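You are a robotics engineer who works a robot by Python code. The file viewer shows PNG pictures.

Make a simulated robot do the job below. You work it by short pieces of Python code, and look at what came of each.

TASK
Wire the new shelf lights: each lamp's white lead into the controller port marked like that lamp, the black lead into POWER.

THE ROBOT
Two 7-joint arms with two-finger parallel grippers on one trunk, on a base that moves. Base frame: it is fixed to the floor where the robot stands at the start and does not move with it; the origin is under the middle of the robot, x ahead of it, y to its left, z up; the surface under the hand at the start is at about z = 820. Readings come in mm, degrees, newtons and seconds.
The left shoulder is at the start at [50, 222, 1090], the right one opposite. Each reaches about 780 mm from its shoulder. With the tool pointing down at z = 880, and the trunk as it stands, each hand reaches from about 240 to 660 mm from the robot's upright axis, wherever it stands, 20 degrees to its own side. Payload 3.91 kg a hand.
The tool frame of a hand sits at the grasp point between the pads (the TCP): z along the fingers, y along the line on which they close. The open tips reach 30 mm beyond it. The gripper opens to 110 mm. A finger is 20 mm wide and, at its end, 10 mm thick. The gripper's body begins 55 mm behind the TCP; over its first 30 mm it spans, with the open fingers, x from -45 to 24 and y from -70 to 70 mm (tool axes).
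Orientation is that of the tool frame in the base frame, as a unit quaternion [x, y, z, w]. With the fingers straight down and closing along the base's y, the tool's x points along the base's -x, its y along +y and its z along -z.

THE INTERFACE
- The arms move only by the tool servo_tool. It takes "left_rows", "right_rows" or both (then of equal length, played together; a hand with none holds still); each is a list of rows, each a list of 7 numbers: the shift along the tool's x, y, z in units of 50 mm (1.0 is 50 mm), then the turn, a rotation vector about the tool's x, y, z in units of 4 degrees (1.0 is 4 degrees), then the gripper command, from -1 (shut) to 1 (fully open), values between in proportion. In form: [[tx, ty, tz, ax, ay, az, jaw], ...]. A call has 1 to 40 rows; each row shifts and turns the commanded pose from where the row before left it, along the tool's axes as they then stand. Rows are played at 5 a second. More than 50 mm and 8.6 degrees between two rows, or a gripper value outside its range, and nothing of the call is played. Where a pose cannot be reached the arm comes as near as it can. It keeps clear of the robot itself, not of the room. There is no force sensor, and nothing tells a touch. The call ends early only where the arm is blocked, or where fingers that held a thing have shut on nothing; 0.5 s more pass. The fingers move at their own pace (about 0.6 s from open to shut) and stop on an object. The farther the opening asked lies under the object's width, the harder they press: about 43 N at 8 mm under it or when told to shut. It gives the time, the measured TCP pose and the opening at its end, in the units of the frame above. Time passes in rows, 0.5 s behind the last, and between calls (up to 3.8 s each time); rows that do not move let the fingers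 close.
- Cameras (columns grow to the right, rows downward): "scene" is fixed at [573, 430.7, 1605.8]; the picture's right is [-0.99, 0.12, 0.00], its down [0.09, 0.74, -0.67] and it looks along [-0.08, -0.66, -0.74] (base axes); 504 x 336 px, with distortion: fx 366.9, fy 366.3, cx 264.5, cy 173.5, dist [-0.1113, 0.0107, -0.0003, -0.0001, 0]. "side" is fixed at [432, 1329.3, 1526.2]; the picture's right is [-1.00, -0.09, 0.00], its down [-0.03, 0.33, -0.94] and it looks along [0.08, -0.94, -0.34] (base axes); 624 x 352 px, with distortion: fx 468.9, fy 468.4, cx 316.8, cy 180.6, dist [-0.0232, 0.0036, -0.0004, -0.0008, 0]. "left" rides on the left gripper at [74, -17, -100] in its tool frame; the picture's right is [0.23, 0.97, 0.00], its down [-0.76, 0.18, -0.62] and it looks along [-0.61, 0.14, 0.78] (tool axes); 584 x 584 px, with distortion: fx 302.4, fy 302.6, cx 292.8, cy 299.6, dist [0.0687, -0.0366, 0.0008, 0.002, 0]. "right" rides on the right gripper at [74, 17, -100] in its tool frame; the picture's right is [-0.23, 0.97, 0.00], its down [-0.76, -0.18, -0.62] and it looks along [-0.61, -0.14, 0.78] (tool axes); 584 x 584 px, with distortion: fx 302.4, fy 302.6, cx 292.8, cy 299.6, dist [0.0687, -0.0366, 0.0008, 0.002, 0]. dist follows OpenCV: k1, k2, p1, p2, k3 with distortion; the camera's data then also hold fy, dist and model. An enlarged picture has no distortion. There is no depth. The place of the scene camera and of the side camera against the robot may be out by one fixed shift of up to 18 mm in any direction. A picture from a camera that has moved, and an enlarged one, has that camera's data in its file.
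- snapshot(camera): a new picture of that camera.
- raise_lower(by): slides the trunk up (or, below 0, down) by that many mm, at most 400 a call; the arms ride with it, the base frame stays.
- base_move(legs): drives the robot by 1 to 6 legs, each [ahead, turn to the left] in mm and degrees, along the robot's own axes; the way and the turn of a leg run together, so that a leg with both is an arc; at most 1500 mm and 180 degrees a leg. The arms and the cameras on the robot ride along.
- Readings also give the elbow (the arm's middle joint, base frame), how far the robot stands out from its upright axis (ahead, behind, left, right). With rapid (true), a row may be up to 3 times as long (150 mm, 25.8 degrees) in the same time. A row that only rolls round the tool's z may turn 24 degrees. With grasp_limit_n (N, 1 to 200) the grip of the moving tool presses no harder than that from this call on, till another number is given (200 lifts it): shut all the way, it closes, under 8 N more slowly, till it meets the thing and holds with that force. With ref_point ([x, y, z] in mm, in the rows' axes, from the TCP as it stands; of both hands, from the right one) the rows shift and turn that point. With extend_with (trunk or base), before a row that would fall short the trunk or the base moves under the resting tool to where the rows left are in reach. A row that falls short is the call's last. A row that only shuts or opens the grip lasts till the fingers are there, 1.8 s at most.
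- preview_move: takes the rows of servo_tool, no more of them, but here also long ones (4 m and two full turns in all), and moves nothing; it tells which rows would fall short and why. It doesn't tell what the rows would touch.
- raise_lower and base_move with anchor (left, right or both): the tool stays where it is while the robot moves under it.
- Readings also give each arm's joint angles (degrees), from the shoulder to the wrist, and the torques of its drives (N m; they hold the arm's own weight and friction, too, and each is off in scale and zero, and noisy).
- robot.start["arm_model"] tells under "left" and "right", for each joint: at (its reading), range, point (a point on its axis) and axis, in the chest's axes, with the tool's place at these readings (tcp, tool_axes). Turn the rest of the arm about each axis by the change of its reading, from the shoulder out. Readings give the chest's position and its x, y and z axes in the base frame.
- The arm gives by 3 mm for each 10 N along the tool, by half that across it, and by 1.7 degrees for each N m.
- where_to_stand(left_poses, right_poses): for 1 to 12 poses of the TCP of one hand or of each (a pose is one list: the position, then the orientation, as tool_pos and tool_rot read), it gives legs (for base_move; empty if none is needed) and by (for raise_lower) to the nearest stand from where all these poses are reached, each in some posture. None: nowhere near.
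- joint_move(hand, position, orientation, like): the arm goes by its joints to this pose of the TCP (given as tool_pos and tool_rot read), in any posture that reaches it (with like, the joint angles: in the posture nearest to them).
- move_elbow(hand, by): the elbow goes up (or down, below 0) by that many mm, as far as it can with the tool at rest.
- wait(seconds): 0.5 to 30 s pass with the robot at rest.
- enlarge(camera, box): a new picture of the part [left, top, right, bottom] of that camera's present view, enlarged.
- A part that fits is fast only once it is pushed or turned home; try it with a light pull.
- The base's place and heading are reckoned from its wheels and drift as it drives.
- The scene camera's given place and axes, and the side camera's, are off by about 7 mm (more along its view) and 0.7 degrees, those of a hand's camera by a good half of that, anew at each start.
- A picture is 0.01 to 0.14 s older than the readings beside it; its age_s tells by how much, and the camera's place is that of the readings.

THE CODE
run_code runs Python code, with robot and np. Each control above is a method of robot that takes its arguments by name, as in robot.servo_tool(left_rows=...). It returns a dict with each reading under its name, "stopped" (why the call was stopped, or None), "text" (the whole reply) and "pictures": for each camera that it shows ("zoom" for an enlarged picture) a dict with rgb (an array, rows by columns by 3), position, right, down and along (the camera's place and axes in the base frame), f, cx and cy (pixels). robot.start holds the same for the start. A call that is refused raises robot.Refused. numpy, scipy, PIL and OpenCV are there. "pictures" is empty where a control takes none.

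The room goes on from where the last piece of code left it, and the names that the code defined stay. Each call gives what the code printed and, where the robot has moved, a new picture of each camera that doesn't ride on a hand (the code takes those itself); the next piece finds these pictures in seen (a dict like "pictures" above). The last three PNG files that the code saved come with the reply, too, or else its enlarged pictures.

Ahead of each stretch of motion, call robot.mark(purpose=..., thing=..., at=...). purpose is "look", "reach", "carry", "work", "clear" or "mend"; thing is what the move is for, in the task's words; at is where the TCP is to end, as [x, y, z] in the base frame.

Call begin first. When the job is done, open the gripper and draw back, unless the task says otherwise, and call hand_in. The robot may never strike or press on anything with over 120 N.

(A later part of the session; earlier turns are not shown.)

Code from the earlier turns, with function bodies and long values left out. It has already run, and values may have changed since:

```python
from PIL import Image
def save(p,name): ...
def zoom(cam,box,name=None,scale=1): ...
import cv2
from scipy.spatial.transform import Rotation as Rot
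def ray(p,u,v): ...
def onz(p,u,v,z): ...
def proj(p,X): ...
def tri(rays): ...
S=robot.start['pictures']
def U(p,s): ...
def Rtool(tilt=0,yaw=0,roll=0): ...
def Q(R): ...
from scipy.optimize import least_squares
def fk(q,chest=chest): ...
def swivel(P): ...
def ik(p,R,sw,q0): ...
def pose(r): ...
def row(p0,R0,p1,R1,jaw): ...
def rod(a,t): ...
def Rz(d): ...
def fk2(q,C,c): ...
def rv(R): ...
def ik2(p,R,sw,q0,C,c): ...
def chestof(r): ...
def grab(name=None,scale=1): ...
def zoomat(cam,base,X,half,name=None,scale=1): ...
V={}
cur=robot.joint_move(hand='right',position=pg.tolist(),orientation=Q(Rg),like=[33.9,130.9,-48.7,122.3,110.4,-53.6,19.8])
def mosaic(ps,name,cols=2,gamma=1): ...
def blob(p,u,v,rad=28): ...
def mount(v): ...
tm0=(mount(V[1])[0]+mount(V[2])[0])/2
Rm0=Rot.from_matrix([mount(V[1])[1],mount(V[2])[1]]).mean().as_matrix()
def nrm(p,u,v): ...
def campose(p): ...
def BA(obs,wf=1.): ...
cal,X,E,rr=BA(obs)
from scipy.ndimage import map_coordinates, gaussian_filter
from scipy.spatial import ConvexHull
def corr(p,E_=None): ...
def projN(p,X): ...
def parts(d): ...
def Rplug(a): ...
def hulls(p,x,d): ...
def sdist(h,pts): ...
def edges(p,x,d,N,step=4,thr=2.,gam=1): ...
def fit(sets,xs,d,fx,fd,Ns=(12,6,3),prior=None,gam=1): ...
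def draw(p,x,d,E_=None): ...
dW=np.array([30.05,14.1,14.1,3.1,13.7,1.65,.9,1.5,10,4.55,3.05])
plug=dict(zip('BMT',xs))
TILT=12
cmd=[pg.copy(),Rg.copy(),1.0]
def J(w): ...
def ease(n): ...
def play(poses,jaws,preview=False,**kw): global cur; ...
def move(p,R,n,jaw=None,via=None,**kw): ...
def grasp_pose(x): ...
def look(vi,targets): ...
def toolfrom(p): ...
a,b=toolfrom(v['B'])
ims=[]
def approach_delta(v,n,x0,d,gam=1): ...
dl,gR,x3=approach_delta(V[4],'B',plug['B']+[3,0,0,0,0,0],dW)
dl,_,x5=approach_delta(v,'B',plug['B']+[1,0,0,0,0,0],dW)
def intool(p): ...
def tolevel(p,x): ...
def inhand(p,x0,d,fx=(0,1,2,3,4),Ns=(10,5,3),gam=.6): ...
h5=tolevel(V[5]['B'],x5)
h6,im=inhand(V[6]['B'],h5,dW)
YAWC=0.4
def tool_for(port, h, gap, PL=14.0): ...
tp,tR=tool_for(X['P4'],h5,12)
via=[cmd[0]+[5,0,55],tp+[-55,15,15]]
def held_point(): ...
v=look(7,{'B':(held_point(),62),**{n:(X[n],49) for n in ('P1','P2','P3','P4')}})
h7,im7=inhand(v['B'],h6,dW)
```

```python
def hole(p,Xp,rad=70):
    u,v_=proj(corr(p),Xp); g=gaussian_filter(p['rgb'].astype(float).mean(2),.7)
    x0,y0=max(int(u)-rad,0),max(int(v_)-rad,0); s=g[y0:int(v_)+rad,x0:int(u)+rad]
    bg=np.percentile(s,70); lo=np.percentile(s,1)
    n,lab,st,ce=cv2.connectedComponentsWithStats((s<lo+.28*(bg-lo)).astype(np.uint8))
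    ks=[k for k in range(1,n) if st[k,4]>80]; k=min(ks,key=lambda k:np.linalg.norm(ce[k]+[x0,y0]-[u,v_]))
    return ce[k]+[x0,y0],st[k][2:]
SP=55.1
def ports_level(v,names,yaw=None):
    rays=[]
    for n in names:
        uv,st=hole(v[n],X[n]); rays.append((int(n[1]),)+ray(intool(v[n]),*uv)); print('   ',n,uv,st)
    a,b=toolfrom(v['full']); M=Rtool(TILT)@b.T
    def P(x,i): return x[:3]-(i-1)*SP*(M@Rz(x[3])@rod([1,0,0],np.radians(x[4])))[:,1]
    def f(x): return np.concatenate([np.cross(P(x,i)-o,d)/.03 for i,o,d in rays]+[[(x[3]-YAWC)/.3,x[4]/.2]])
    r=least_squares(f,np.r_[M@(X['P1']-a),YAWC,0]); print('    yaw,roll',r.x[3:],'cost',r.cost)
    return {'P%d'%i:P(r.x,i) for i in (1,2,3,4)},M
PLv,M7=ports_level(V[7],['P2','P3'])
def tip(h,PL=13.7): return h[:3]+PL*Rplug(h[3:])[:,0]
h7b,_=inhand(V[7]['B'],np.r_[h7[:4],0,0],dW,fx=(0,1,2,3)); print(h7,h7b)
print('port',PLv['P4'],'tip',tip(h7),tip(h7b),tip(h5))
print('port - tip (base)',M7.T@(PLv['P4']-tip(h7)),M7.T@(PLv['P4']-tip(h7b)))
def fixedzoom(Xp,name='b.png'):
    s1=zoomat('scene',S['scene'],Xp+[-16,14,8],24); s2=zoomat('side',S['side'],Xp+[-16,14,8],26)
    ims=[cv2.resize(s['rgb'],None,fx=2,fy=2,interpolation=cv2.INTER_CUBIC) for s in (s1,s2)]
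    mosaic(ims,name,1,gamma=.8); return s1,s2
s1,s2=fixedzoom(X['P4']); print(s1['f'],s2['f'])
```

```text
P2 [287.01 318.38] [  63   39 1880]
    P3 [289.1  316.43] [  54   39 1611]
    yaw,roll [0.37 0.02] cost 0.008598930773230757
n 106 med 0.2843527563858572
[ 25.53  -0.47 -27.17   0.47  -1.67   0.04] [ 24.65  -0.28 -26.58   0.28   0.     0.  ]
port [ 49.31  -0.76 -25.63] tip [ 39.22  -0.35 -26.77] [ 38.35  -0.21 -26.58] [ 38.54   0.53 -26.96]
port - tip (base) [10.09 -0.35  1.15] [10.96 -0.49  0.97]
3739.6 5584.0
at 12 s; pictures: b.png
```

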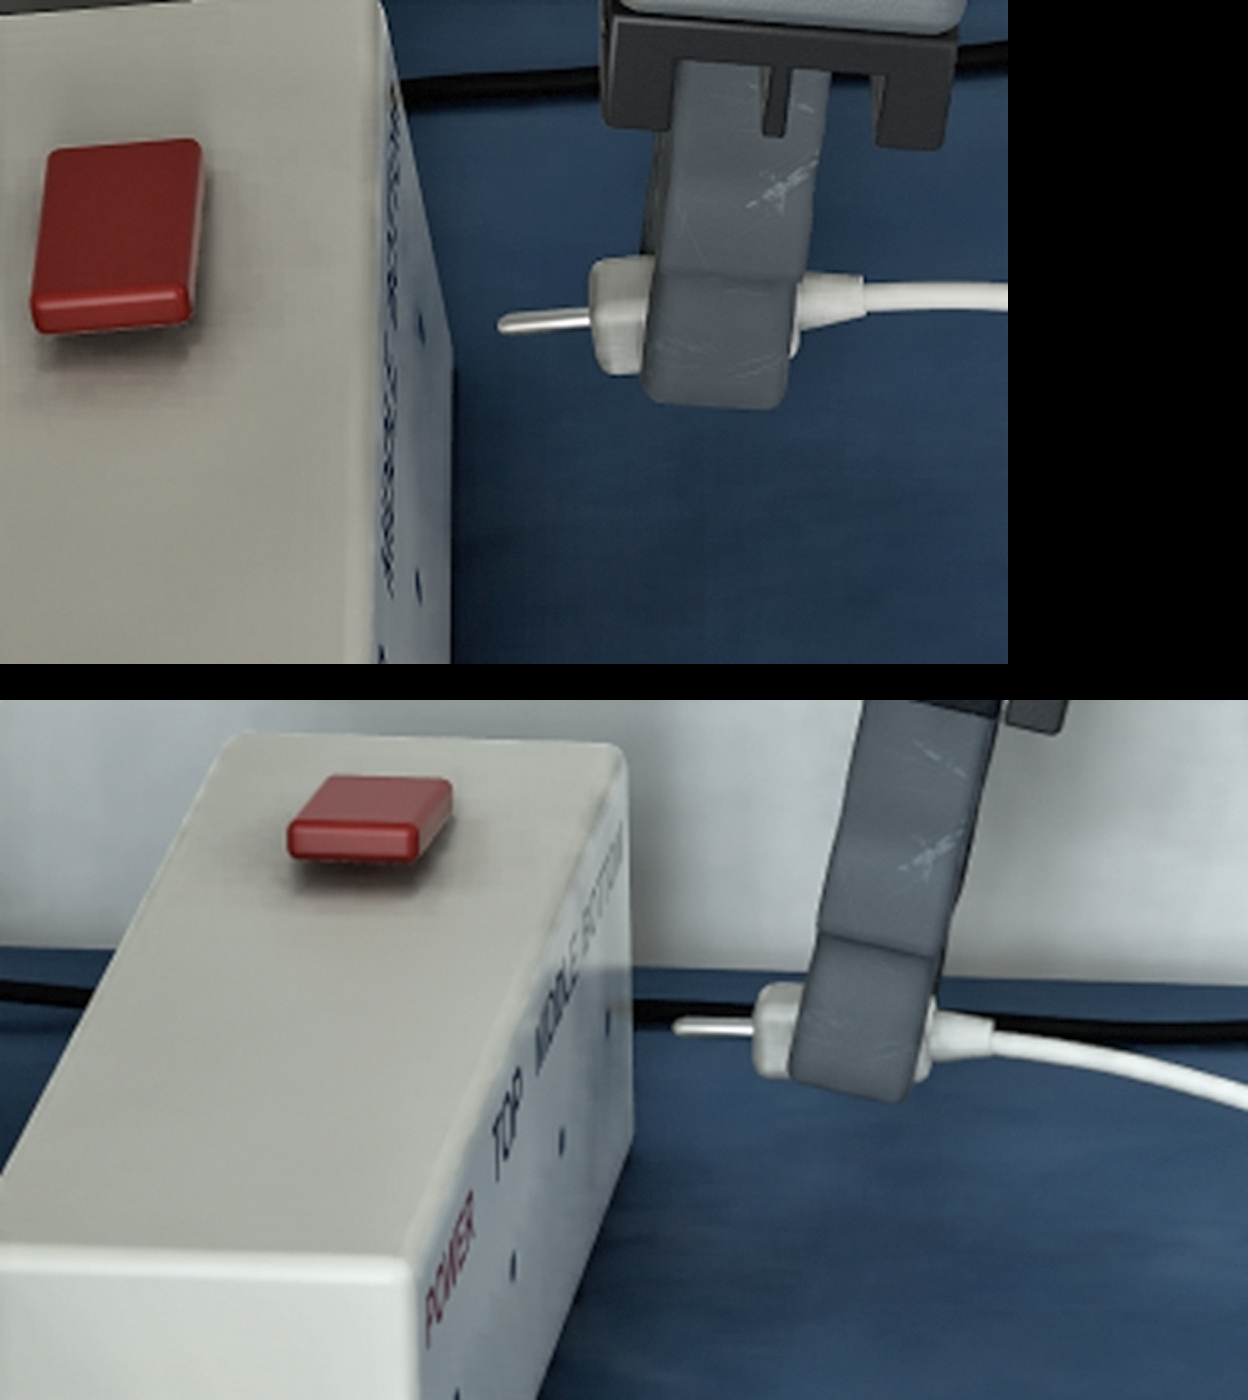

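```python
def crop8(s,c,w=70,h=22,k=8):
    x0,y0=int(c[0])-w,int(c[1])-h
    im=s['rgb'][y0:y0+2*h,x0:x0+2*w]; im=cv2.resize(im,None,fx=k,fy=k,interpolation=cv2.INTER_CUBIC)
    return im,(x0,y0)
def darkc(s,u,v_,rx=4,ry=11):
    g=s['rgb'].astype(float).mean(2); x0,y0=int(round(u))-rx,int(round(v_))-ry
    t=g[y0:y0+2*ry+1,x0:x0+2*rx+1]; bg=(t[:,:1]*np.linspace(1,0,2*rx+1)+t[:,-1:]*np.linspace(0,1,2*rx+1))
    w=np.clip(1-t/bg,0,None); w=np.clip(w-.25*w.max(),0,None); yy,xx=np.mgrid[:t.shape[0],:t.shape[1]]
    return np.array([x0+(w*xx).sum()/w.sum(),y0+(w*yy).sum()/w.sum()])
hA=darkc(s1,210.3,164); hB=darkc(s2,303.7,161); print(hA,hB)
i1,o1=crop8(s1,hA+[45,0]); i2,o2=crop8(s2,hB+[45,0]); print(o1,o2); mosaic([i1,i2],'a.png',1)
def rel(s1,s2,hA,hB,tA,tB):
    H_,e=tri([ray(s1,*hA),ray(s2,*hB)]); T_,e2=tri([ray(s1,*tA),ray(s2,*tB)]); print('hole',H_,'hole-tip',H_-T_,e[0],e2[0]); return H_
rel(s1,s2,hA,hB,U((498,324),2),U((673,327),2))
```

```text
[210.15 163.92] [303.41 160.98]
(185, 141) (278, 138)
hole [ 692.49 -394.19  866.46] hole-tip [11.    0.35  0.64] 4.687868864813233 4.662490725942494
at 12 s; pictures: a.png
```

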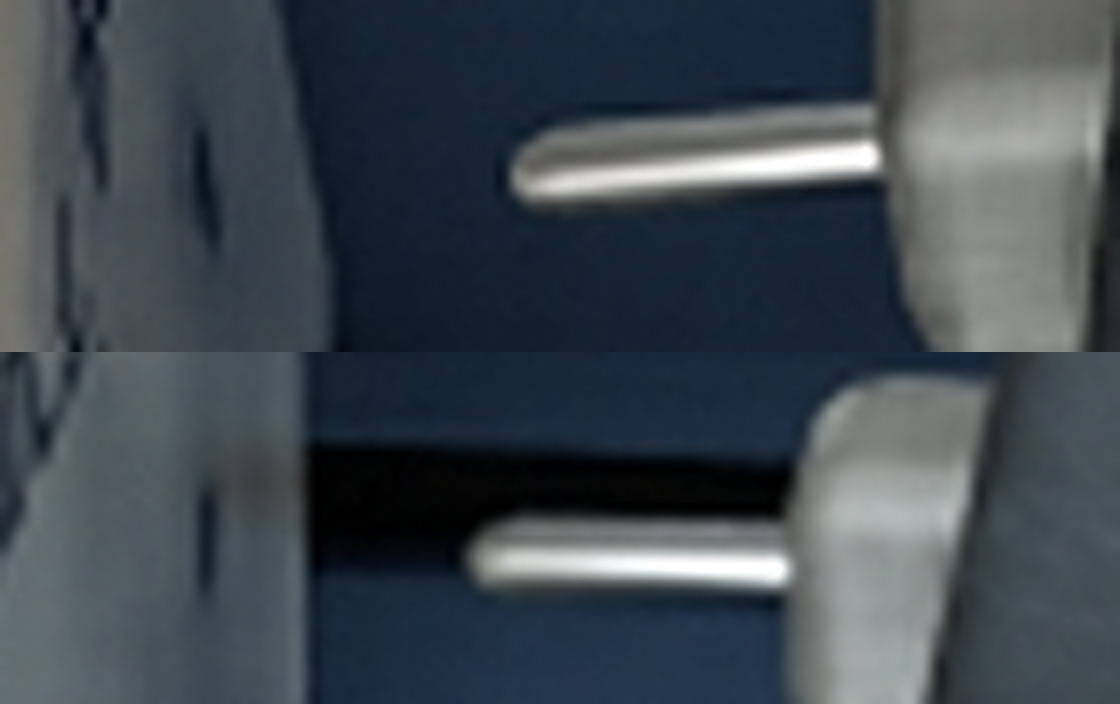

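```python
ax=Rz(YAWC)[:,0]
robot.mark(purpose='work',thing="the BOTTOM lamp's white lead into the BOTTOM port",at=(cmd[0]+25*ax).tolist())
move(cmd[0]+[9,-0.2,0.6],cmd[1],3)
v=look(8,{'B':(held_point(),62),**{n:(X[n],49) for n in ('P2','P3')}})
PLv,M=ports_level(v,['P2','P3']); h8,im=inhand(v['B'],h7b,dW,fx=(0,1,2,3)); print(h8,'port - tip',M.T@(PLv['P4']-tip(h8)))
s1,s2=fixedzoom(X['P4'],'tmp.jpg')
i1,o1=crop8(s1,hA+[45,0]); i2,o2=crop8(s2,hB+[45,0]); print(o1,o2,darkc(s1,*hA,3),darkc(s2,*hB,3)); mosaic([i1,i2],'a.png',1)
```

```text
t 13.1 stopped None pos [ 661.1 -410.9  879.9] err [1.26 1.67 0.04] roterr [ 0.19 -0.01  0.11] w 12.7
  q [ 29.6  83.6 -25.   59.8  82.5 -79.2   2.2] tq [5.62, 13.61, 5.11, 1.85, -0.05, 0.27, 0.06] elbow [332.1, -403.1, 1060.3] sw 97 chest [  -0.1    0.  1089.5]
    P2 [270.33 324.18] [  66   39 1984]
    P3 [278.98 319.63] [  56   39 1683]
    yaw,roll [0.33 0.04] cost 0.04076583151163764
n 113 med 0.30266996149592273
[ 24.63  -0.26 -26.56   0.31   0.     0.  ] port - tip [ 1.77 -0.86  0.13]
(185, 141) (278, 138) [210.3  164.25] [303.31 161.33]
at 13 s; pictures: scene, side, a.png
```

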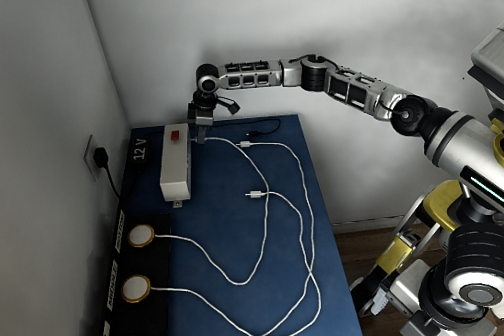

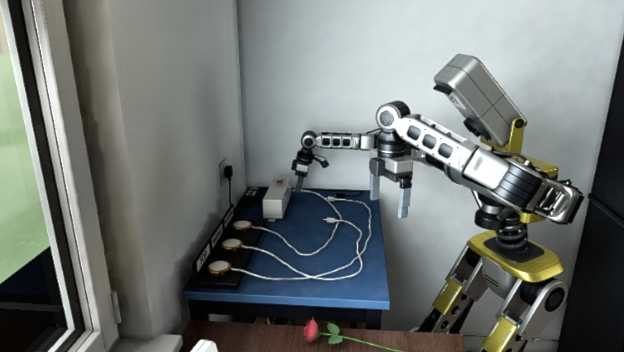

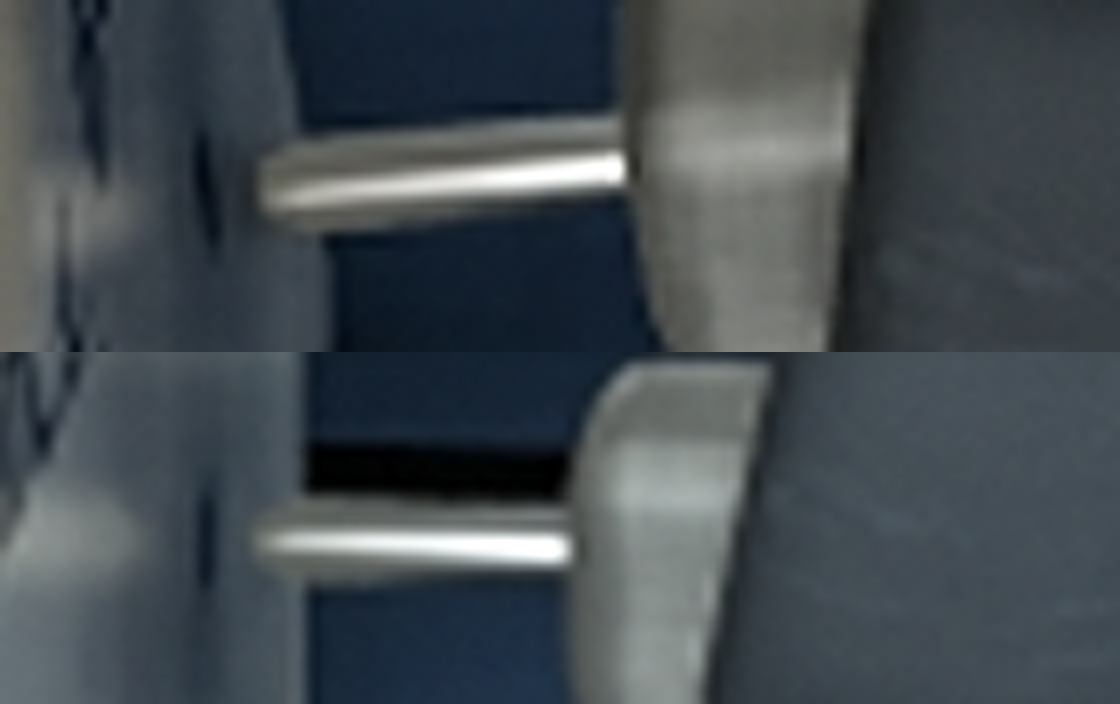

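```python
move(cmd[0]+18*ax+[0,-0.45,0],cmd[1],7)
def check(vi,n,port,nb,h0,d,PL=13.7):
    hp=cmd[0]+cmd[1]@Rtool(TILT).T@(h0[:3]-[15,0,0])
    v=look(vi,{n:(hp,62),**{k:(X[k],49) for k in nb}})
    PLv,M=ports_level(v,nb); h,im=inhand(v[n],h0,d,fx=(0,1,2,3)); e=M.T@(PLv[port]-tip(h,PL)); print('in hand',h,'port - tip',e)
    Image.fromarray(im).save('c.png')
    s=fixedzoom(X[port],'b.png'); return h,e,s
h9,e9,s=check(9,'B','P4',['P2','P3'],h8,dW)
```

```text
t 14.9 stopped None pos [ 674.8 -412.6  880.2] err [-3.04  0.29  0.34] roterr [0.08 0.69 0.1 ] w 12.7
  q [ 39.7  77.1 -25.3  52.6  73.3 -84.2  -1.7] tq [8.26, 10.46, 5.21, 3.12, -0.13, 2.14, 0.05] elbow [351.4, -389.8, 1042.9] sw 108 chest [   0.3   -0.6 1089.5]
    P2 [283.96 319.65] [  72   40 2198]
    P3 [289.8  314.52] [  60   40 1821]
    yaw,roll [0.33 0.03] cost 0.04410492982159351
n 109 med 0.3465144656258019
in hand [ 24.65  -0.3  -26.57   0.24   0.     0.  ] port - tip [-12.37  -0.17   0.38]
at 15 s; pictures: scene, side, c.png, b.png
```

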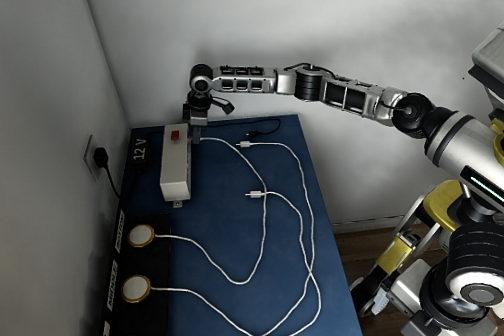

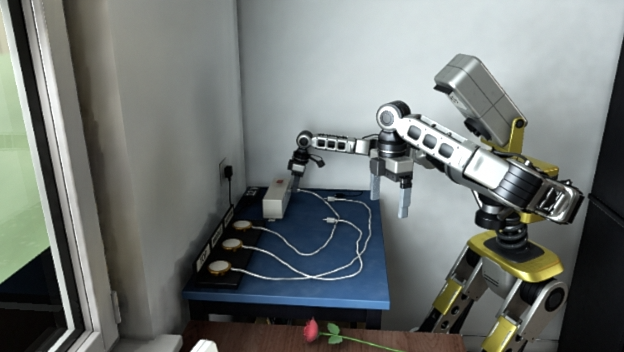

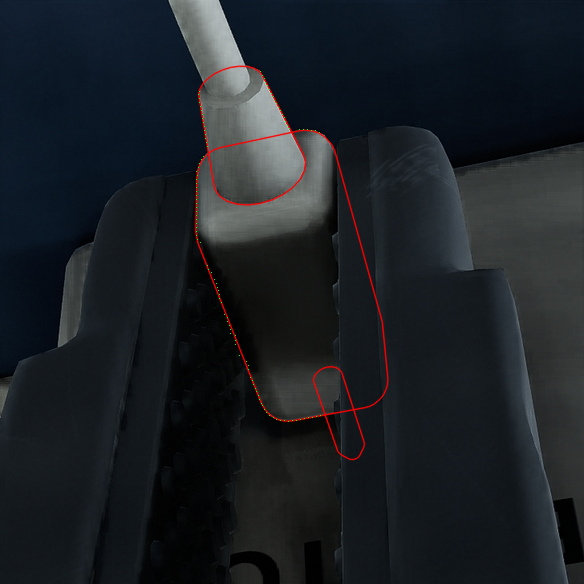

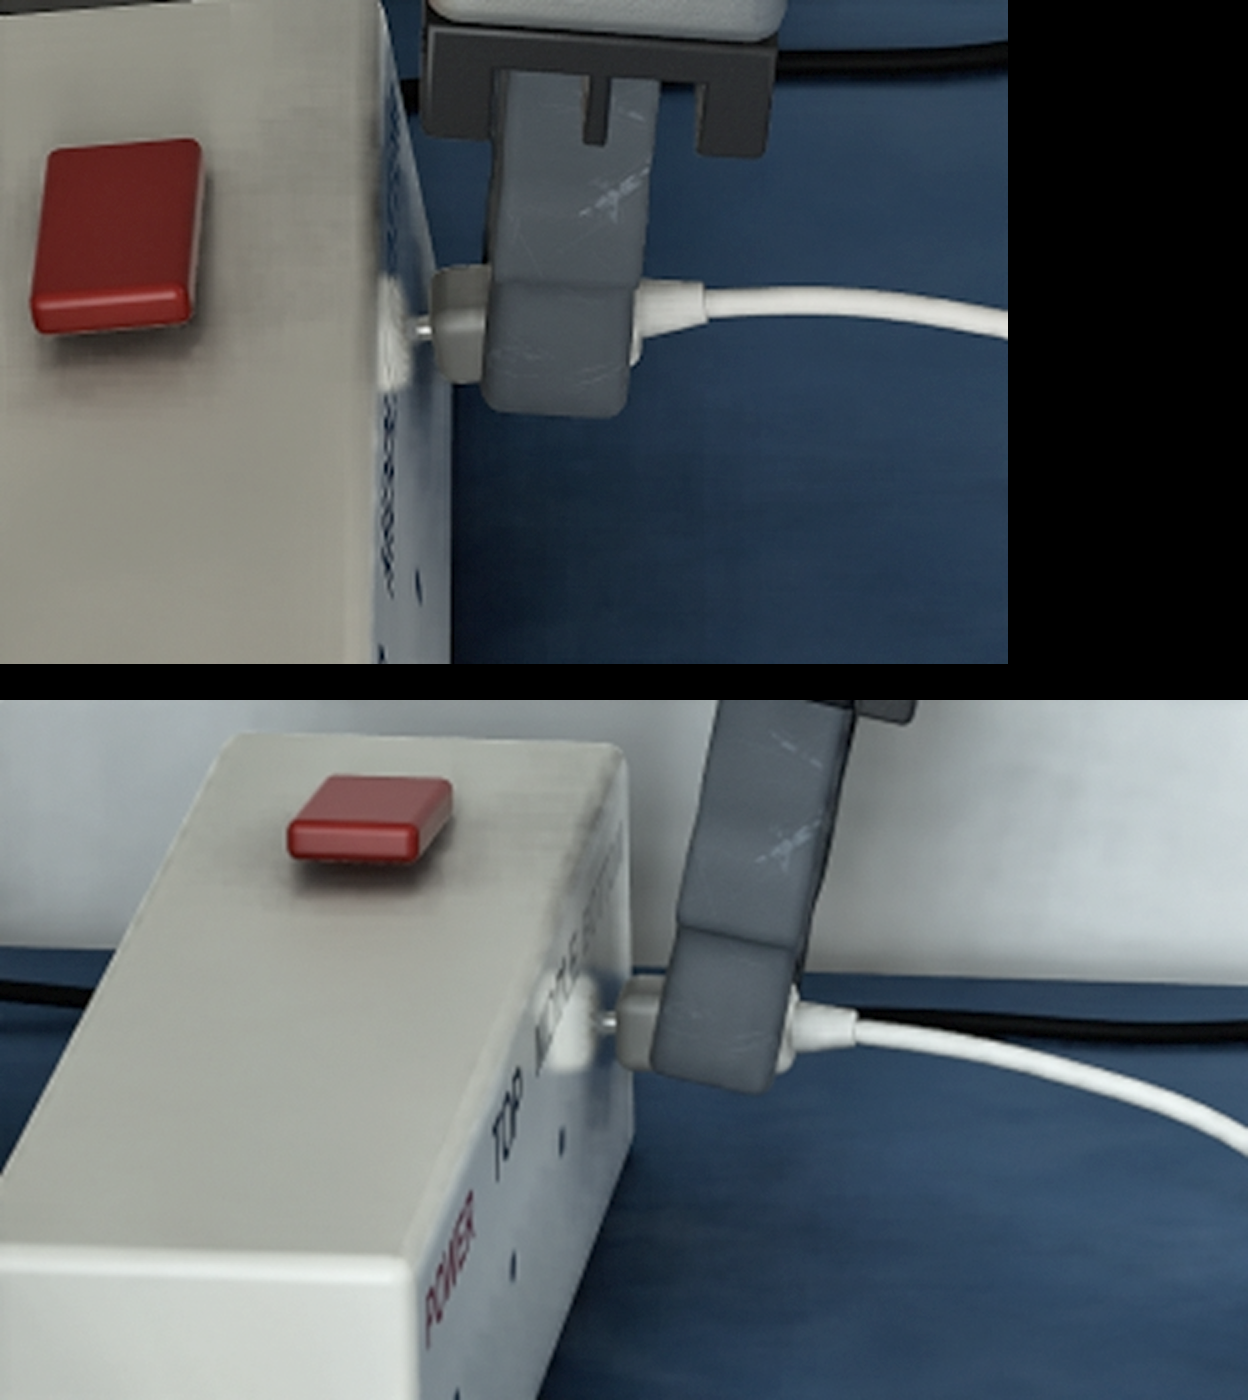

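```python
move(cmd[0]+5*ax,cmd[1],3)
h10,e10,s=check(10,'B','P4',['P2','P3'],h8,dW)
```

```text
t 15.7 stopped None pos [ 677.8 -412.6  880.5] err [-5.04  0.26  0.64] roterr [ 0.09  0.92 -0.01] w 12.7
  q [ 42.3  75.6 -25.8  50.4  71.3 -85.3  -2.9] tq [10.01, 10.24, 5.97, 3.61, -0.28, 3.52, 0.04] elbow [356.6, -382.5, 1041.1] sw 110 chest [  -2.2   -0.4 1089.7]
    P2 [292.86 324.8 ] [  73   39 2214]
    P3 [296.59 318.95] [  60   39 1828]
    yaw,roll [0.24 0.07] cost 0.20734714874968124
n 110 med 0.29931439500435175
in hand [ 24.64  -0.31 -26.55   0.23   0.     0.  ] port - tip [-14.6   -0.19   0.54]
at 16 s; pictures: scene, side, c.png, b.png
```

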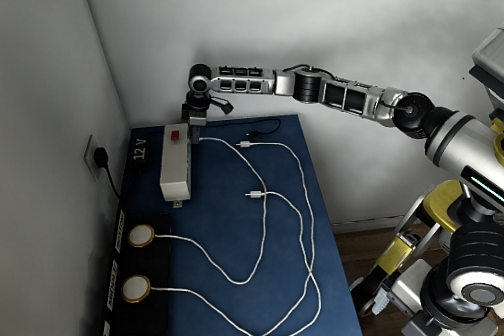

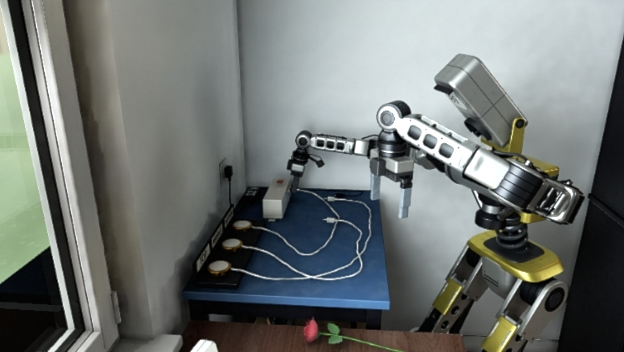

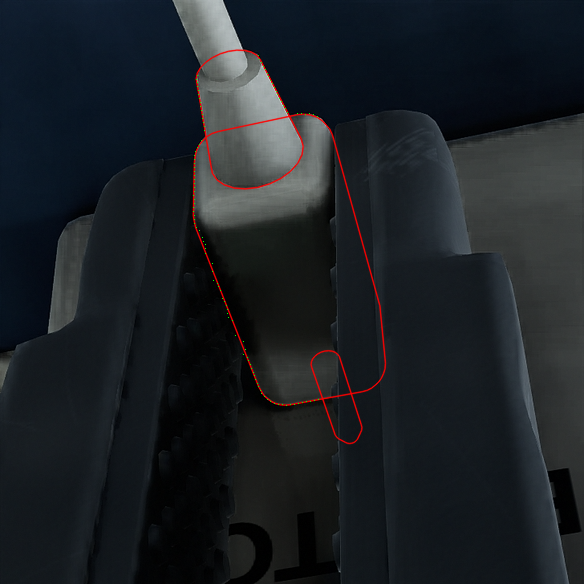

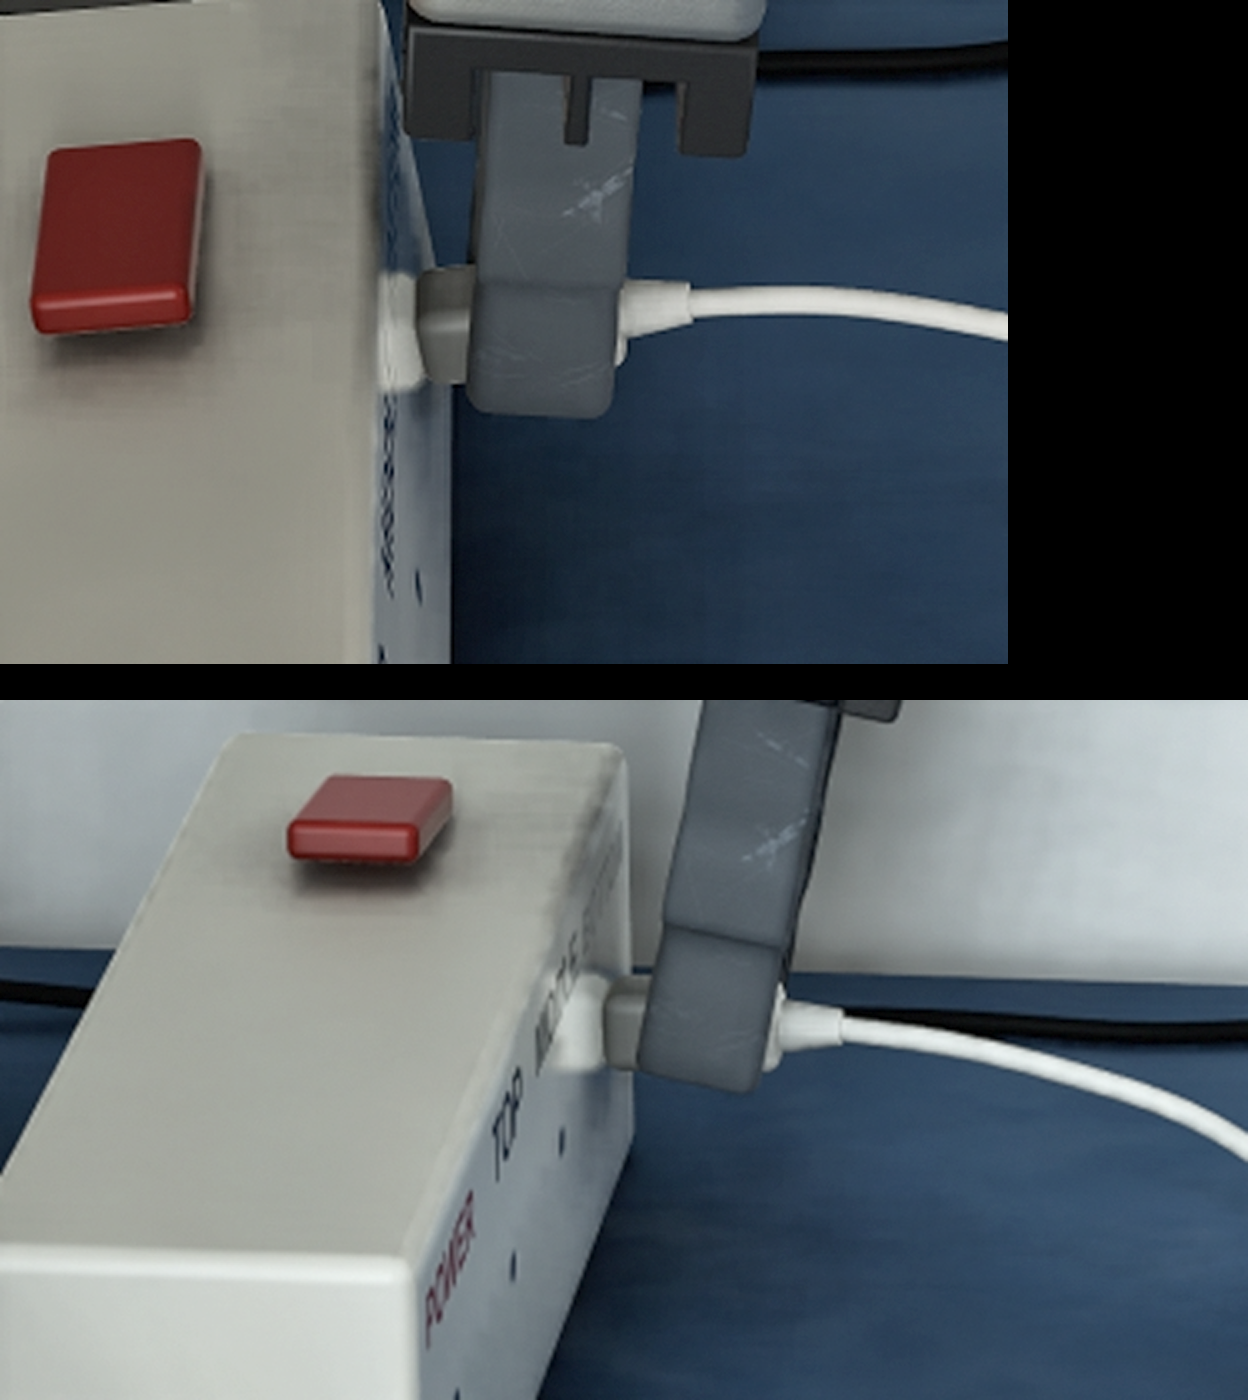

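```python
move(cmd[0]-8*ax,cmd[1],3)
h11,e11,s=check(11,'B','P4',['P2','P3'],h8,dW)
zM=zoom('scene',[220,125,320,215],'a.png',2)
```

```text
t 16.5 stopped None pos [ 676.  -413.1  879.5] err [ 1.16 -0.18 -0.36] roterr [ 0.18 -0.12  0.23] w 12.7
  q [ 38.3  77.7 -24.8  53.3  74.3 -83.   -1.5] tq [5.1, 12.47, 3.94, 2.2, -0.09, -0.22, 0.06] elbow [348.9, -389.6, 1043.9] sw 107 chest [  -0.2    1.  1088.8]
    P2 [278.85 330.33] [  73   40 2243]
    P3 [287.95 325.68] [  60   40 1858]
    yaw,roll [0.39 0.01] cost 0.0015723204751983547
n 109 med 0.3193918501461184
in hand [ 24.62  -0.29 -26.54   0.25   0.     0.  ] port - tip [-14.36  -0.18   0.24]
at 16 s; pictures: scene, side, c.png, b.png, a.png
```

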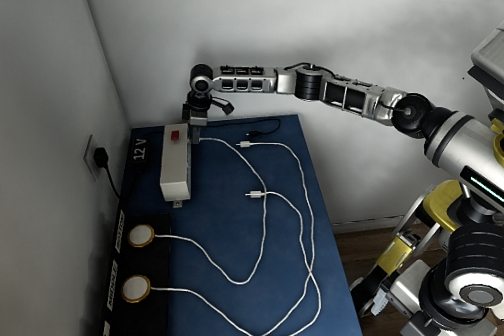

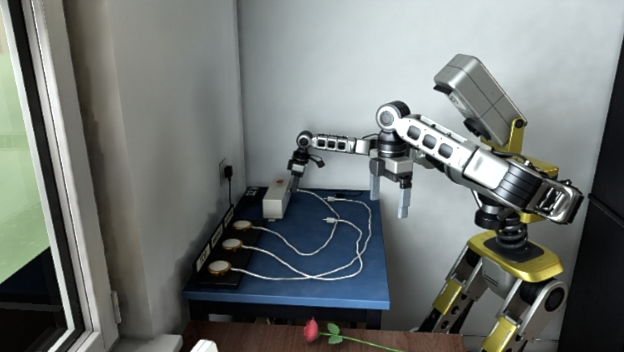

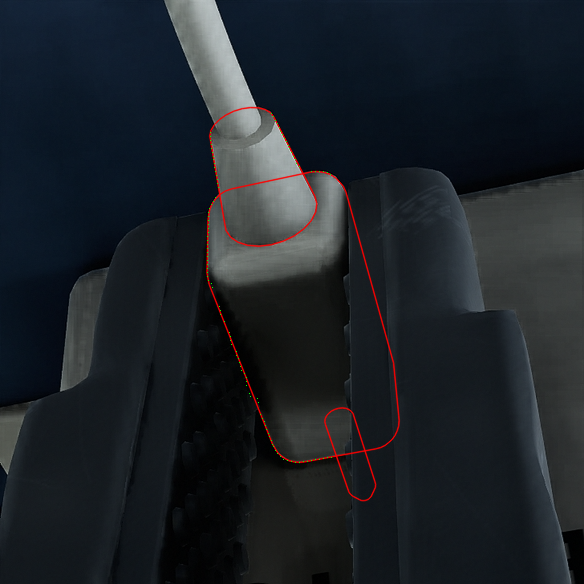

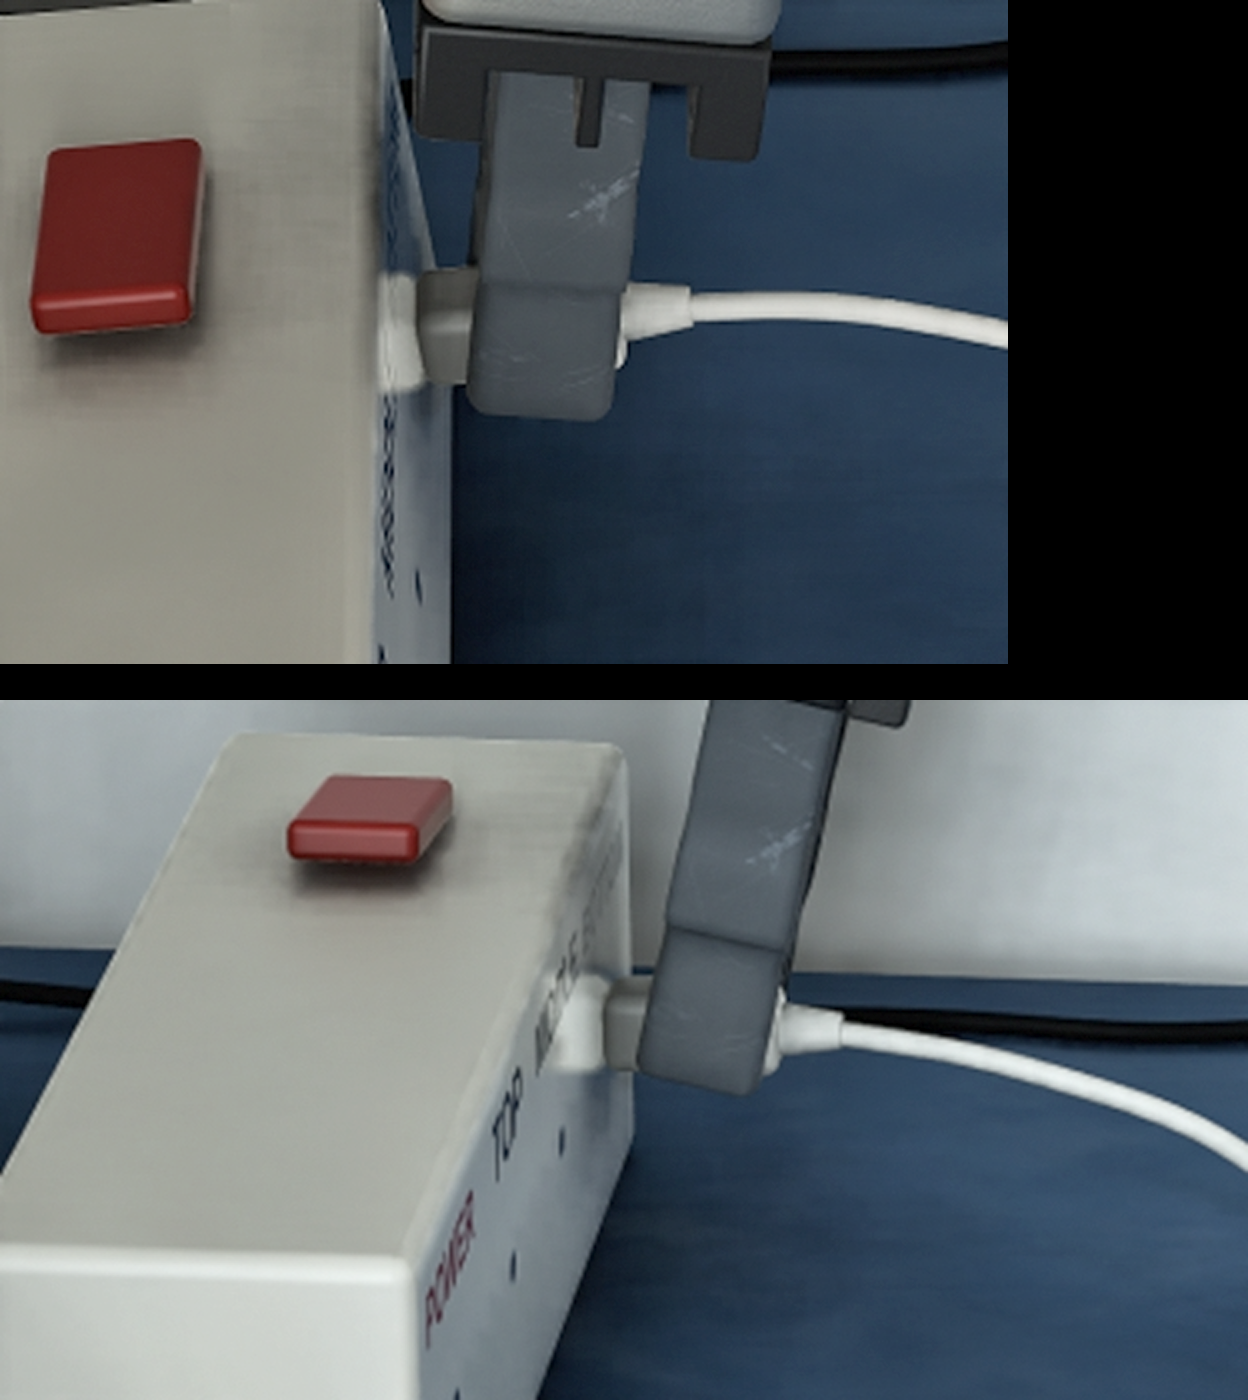

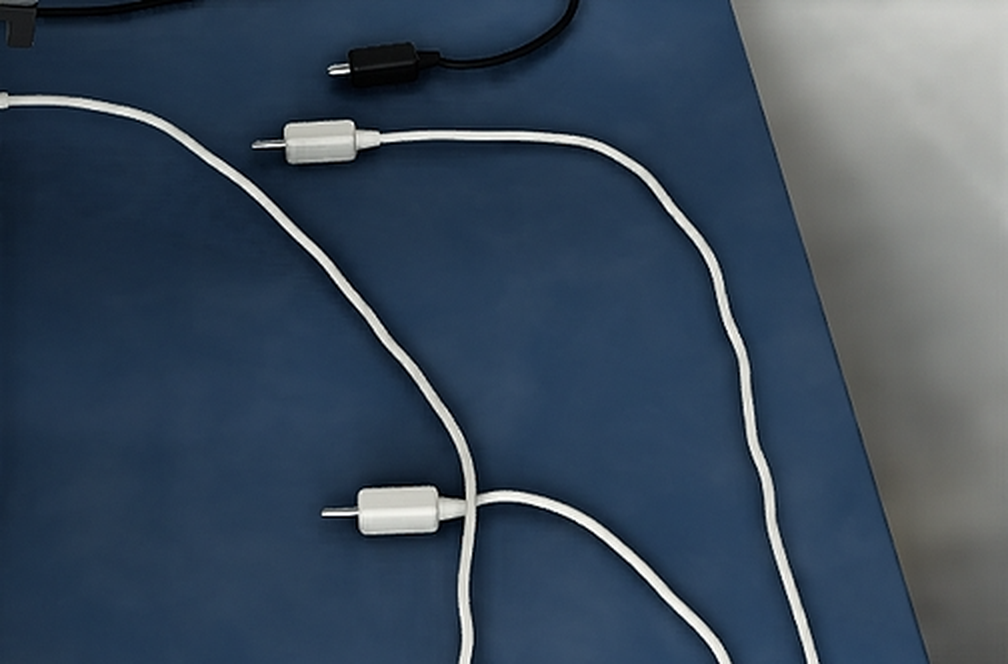

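```python
home4=cmd[0]+1.2*ax
robot.mark(purpose='clear',thing="the BOTTOM lamp's white lead",at=cmd[0].tolist())
play([(cmd[0],cmd[1])],[J(36)])
gp,gR=grasp_pose(plug['M']); pre=gp+[-1,0,22]
robot.mark(purpose='reach',thing="the MIDDLE lamp's white lead",at=gp.tolist())
via=[cmd[0]+[-10,0,70],cmd[0]+[-25,0,65],pre+[0,0,50]]
move(pre,gR,14,via=via,preview=True)
move(pre,gR,14,via=via)
v=look(12,{'M':(plug['M'][:3]-[15,0,0],62)})
dl,gR,xm=approach_delta(v,'M',plug['M']+[1,0,0,0,0,0],dW)
s=fixedzoom(X['P3']+[0,-20,0],'b.png')
```

```text
t 17.0 stopped None pos [ 675.1 -414.7  878.9] err [ 0.26 -1.78 -0.96] roterr [ 0.19 -0.24  0.11] w 35.9
  q [ 37.5  78.  -24.7  53.5  74.9 -82.6  -1.4] tq [6.97, 12.46, 4.44, 2.89, -0.02, 0.16, 0.05] elbow [348.2, -393.4, 1046.8] sw 106 chest [  -0.6    0.9 1088.8]
every row is in reach
t 20.3 stopped None pos [ 515.  -198.8  871.8] err [ 1.42 -0.61 -0.77] roterr [-0.03  0.06  0.13] w 35.9
  q [ 20.3  97.3 -31.2 121.   79.3 -72.   64.6] tq [4.66, 10.18, 5.03, 1.04, -0.05, 0.23, -0.03] elbow [307.4, -421.7, 1121.2] sw 79 chest [  -0.7    0.8 1088.6]
n 225 med 0.24149562727677676
plug [ 538.3  -200.64  822.59   -3.74    0.      0.  ] delta [  0.81  -1.08 -21.31]
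at 20 s; pictures: scene, side, a.png, b.png
```

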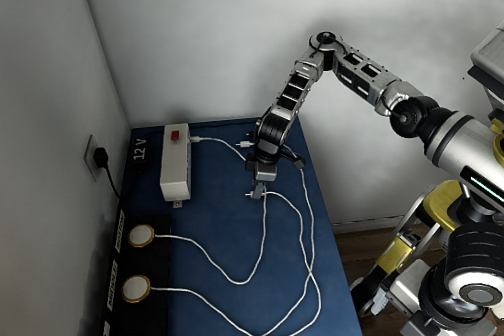

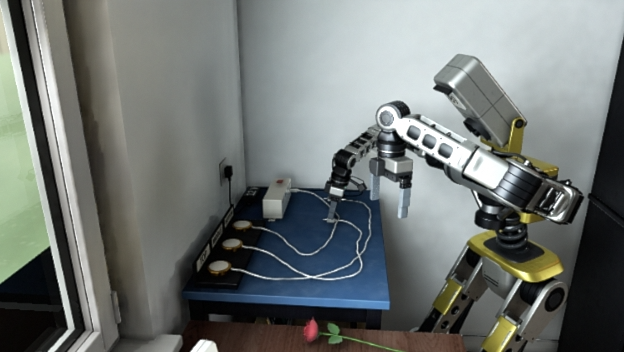

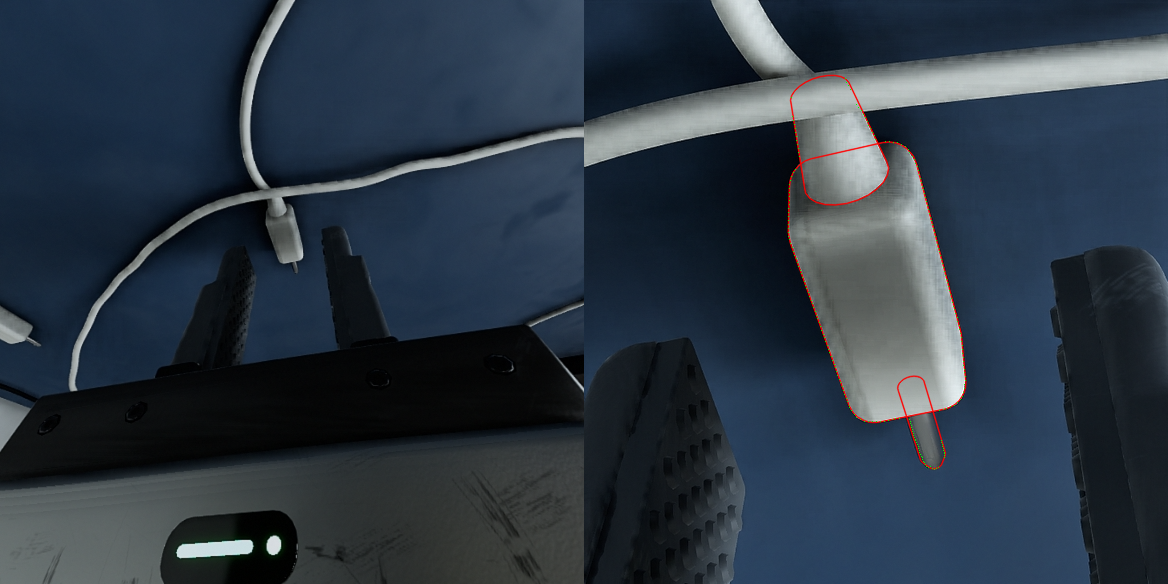

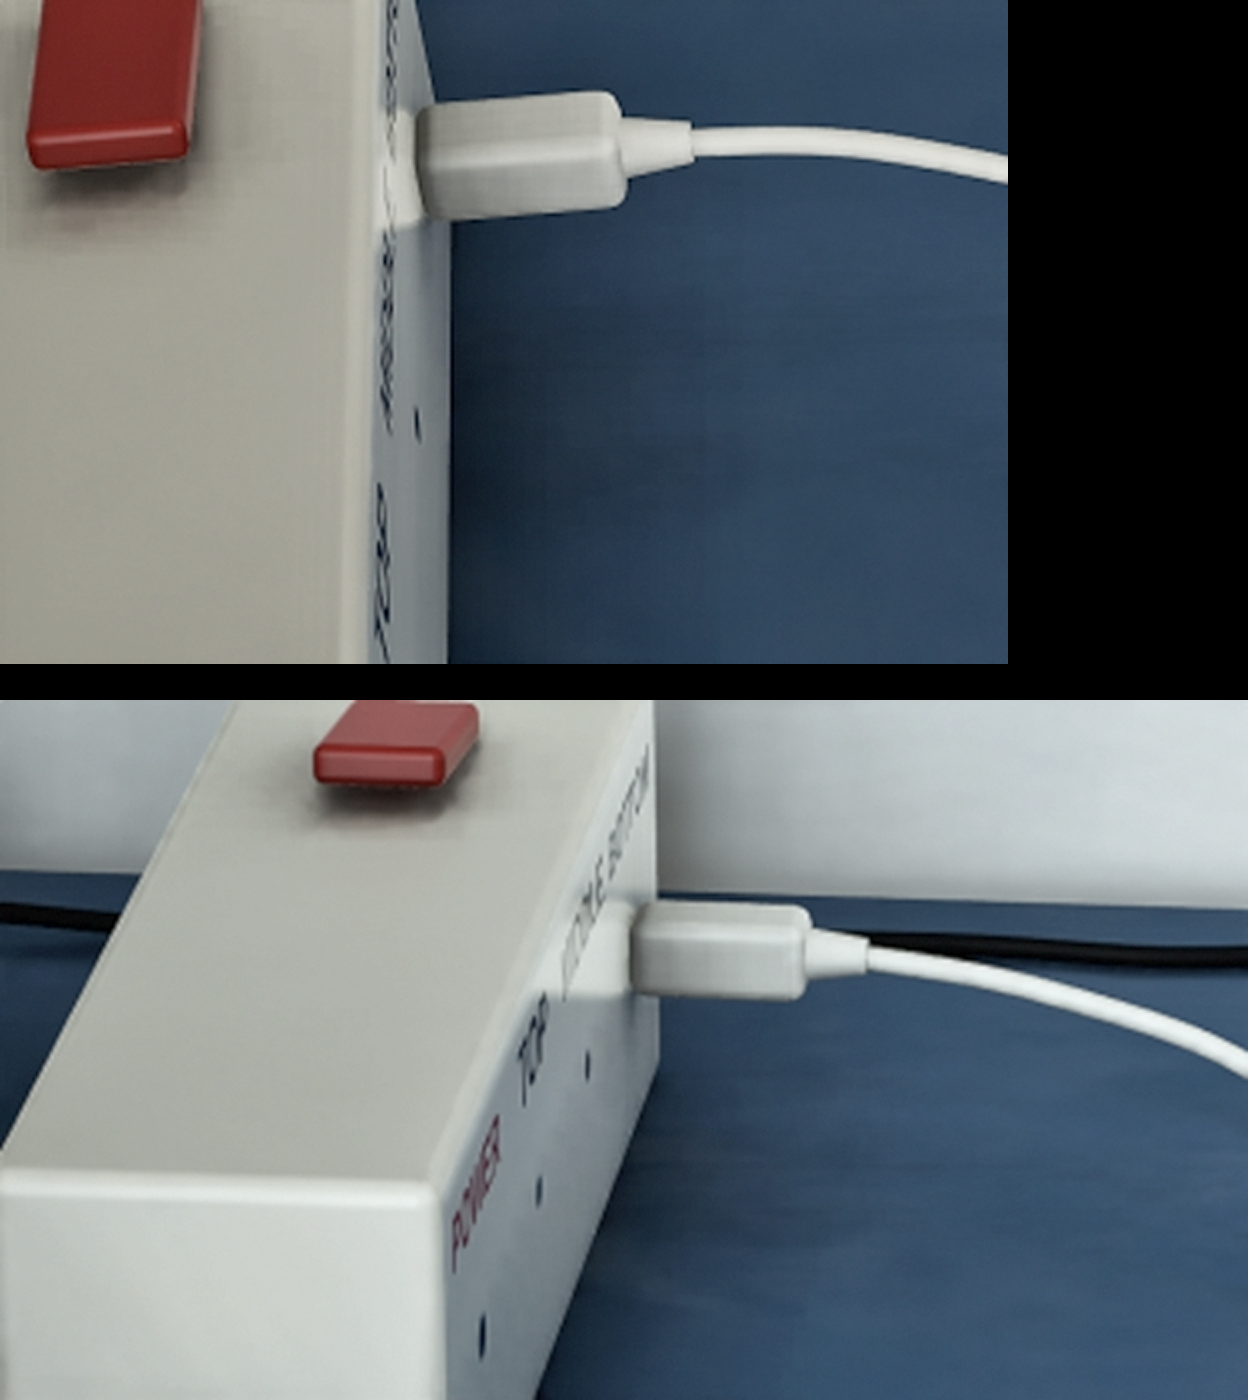

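```python
OFF=np.array([-1.4,-1.3,0.8])
def take(vi,n,dl,gR,x0,d,gam=1):
    move(cmd[0]+dl,gR,3,jaw=J(28))
    v=look(vi,{n:(x0[:3]-[15,0,0],62)})
    d2,_,x=approach_delta(v,n,x0,d,gam); h=tolevel(v[n],x)
    assert abs(d2[2])<1.6 and abs(d2[0])<2.6 and abs(d2[1])<3,'off'
    play([(cmd[0],cmd[1])],[-1.0])
    v=look(vi+1,{n:(x0[:3]-[15,0,0],62)})
    h0=np.r_[h[0],-0.3,h[2]+.3,0.25,0,0]
    h2,im=inhand(v[n],h0,d,fx=(0,1,2,3)); print('open',h,'closed',h2); mosaic([V[vi][n],im],'a.png')
    return h2
hM=take(13,'M',dl,gR,xm,dW)
assert 11<cur['right_width']<14.5
tp,tR=tool_for(X['P3']+OFF,hM,4); print(tp)
robot.mark(purpose='carry',thing="the MIDDLE lamp's white lead",at=tp.tolist())
move(tp,tR,13,via=[cmd[0]+[55,0,22],tp+[-65,0,3]])
hM2,e,s=check(15,'M','P3',['P1','P2'],hM,dW)
```

```text
t 21.3 stopped None pos [ 515.1 -198.   851.5] err [0.71 1.27 0.25] roterr [-0.03  0.17 -0.3 ] w 27.6
  q [ 18.7  95.8 -33.  120.   76.4 -69.7  65.2] tq [4.54, 9.5, 5.49, 1.01, -0.16, 0.11, 0.1] elbow [308.7, -422.2, 1111.0] sw 78 chest [  -0.7    0.8 1088.6]
n 231 med 0.3734607375261021
plug [ 539.47 -202.18  824.17   -3.98    0.      0.  ] delta [-0.15  0.18 -0.43]
t 21.8 stopped None pos [ 514.7 -200.4  851.1] err [ 0.31 -1.13 -0.15] roterr [-0.07  0.17  0.05] w 12.5
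  q [ 18.6  96.1 -33.2 120.1  76.6 -69.2  64.7] tq [4.41, 10.36, 5.06, 1.21, -0.06, 0.19, 0.03] elbow [308.9, -421.7, 1115.0] sw 77 chest [  -0.6    0.8 1088.6]
n 106 med 0.27551882260488014
open [ 22.41   0.2  -26.88   0.06   0.09   0.01] closed [ 22.45  -0.16 -26.67   0.76   0.     0.  ]
[ 659.3  -357.62  879.84]
t 24.8 stopped None pos [ 660.8 -356.5  880.2] err [1.5  1.12 0.36] roterr [-0.05 -0.29 -0.22] w 12.5
  q [ 29.1  82.4 -24.6  70.2  79.1 -80.3  14.2] tq [5.82, 12.9, 5.42, 1.95, -0.05, 0.29, 0.05] elbow [334.4, -403.2, 1058.6] sw 98 chest [  -0.4    0.9 1088.6]
    P1 [328.99 310.65] [  75   58 3561]
    P2 [281.73 318.65] [  56   40 1708]
    yaw,roll [ 0.5  -0.06] cost 0.10008032372941919
n 117 med 0.31348981811824217
in hand [ 22.58  -0.2  -26.78   0.69   0.     0.  ] port - tip [-5.42 -2.94  9.18]
at 25 s; pictures: scene, side, a.png, c.png, b.png
```

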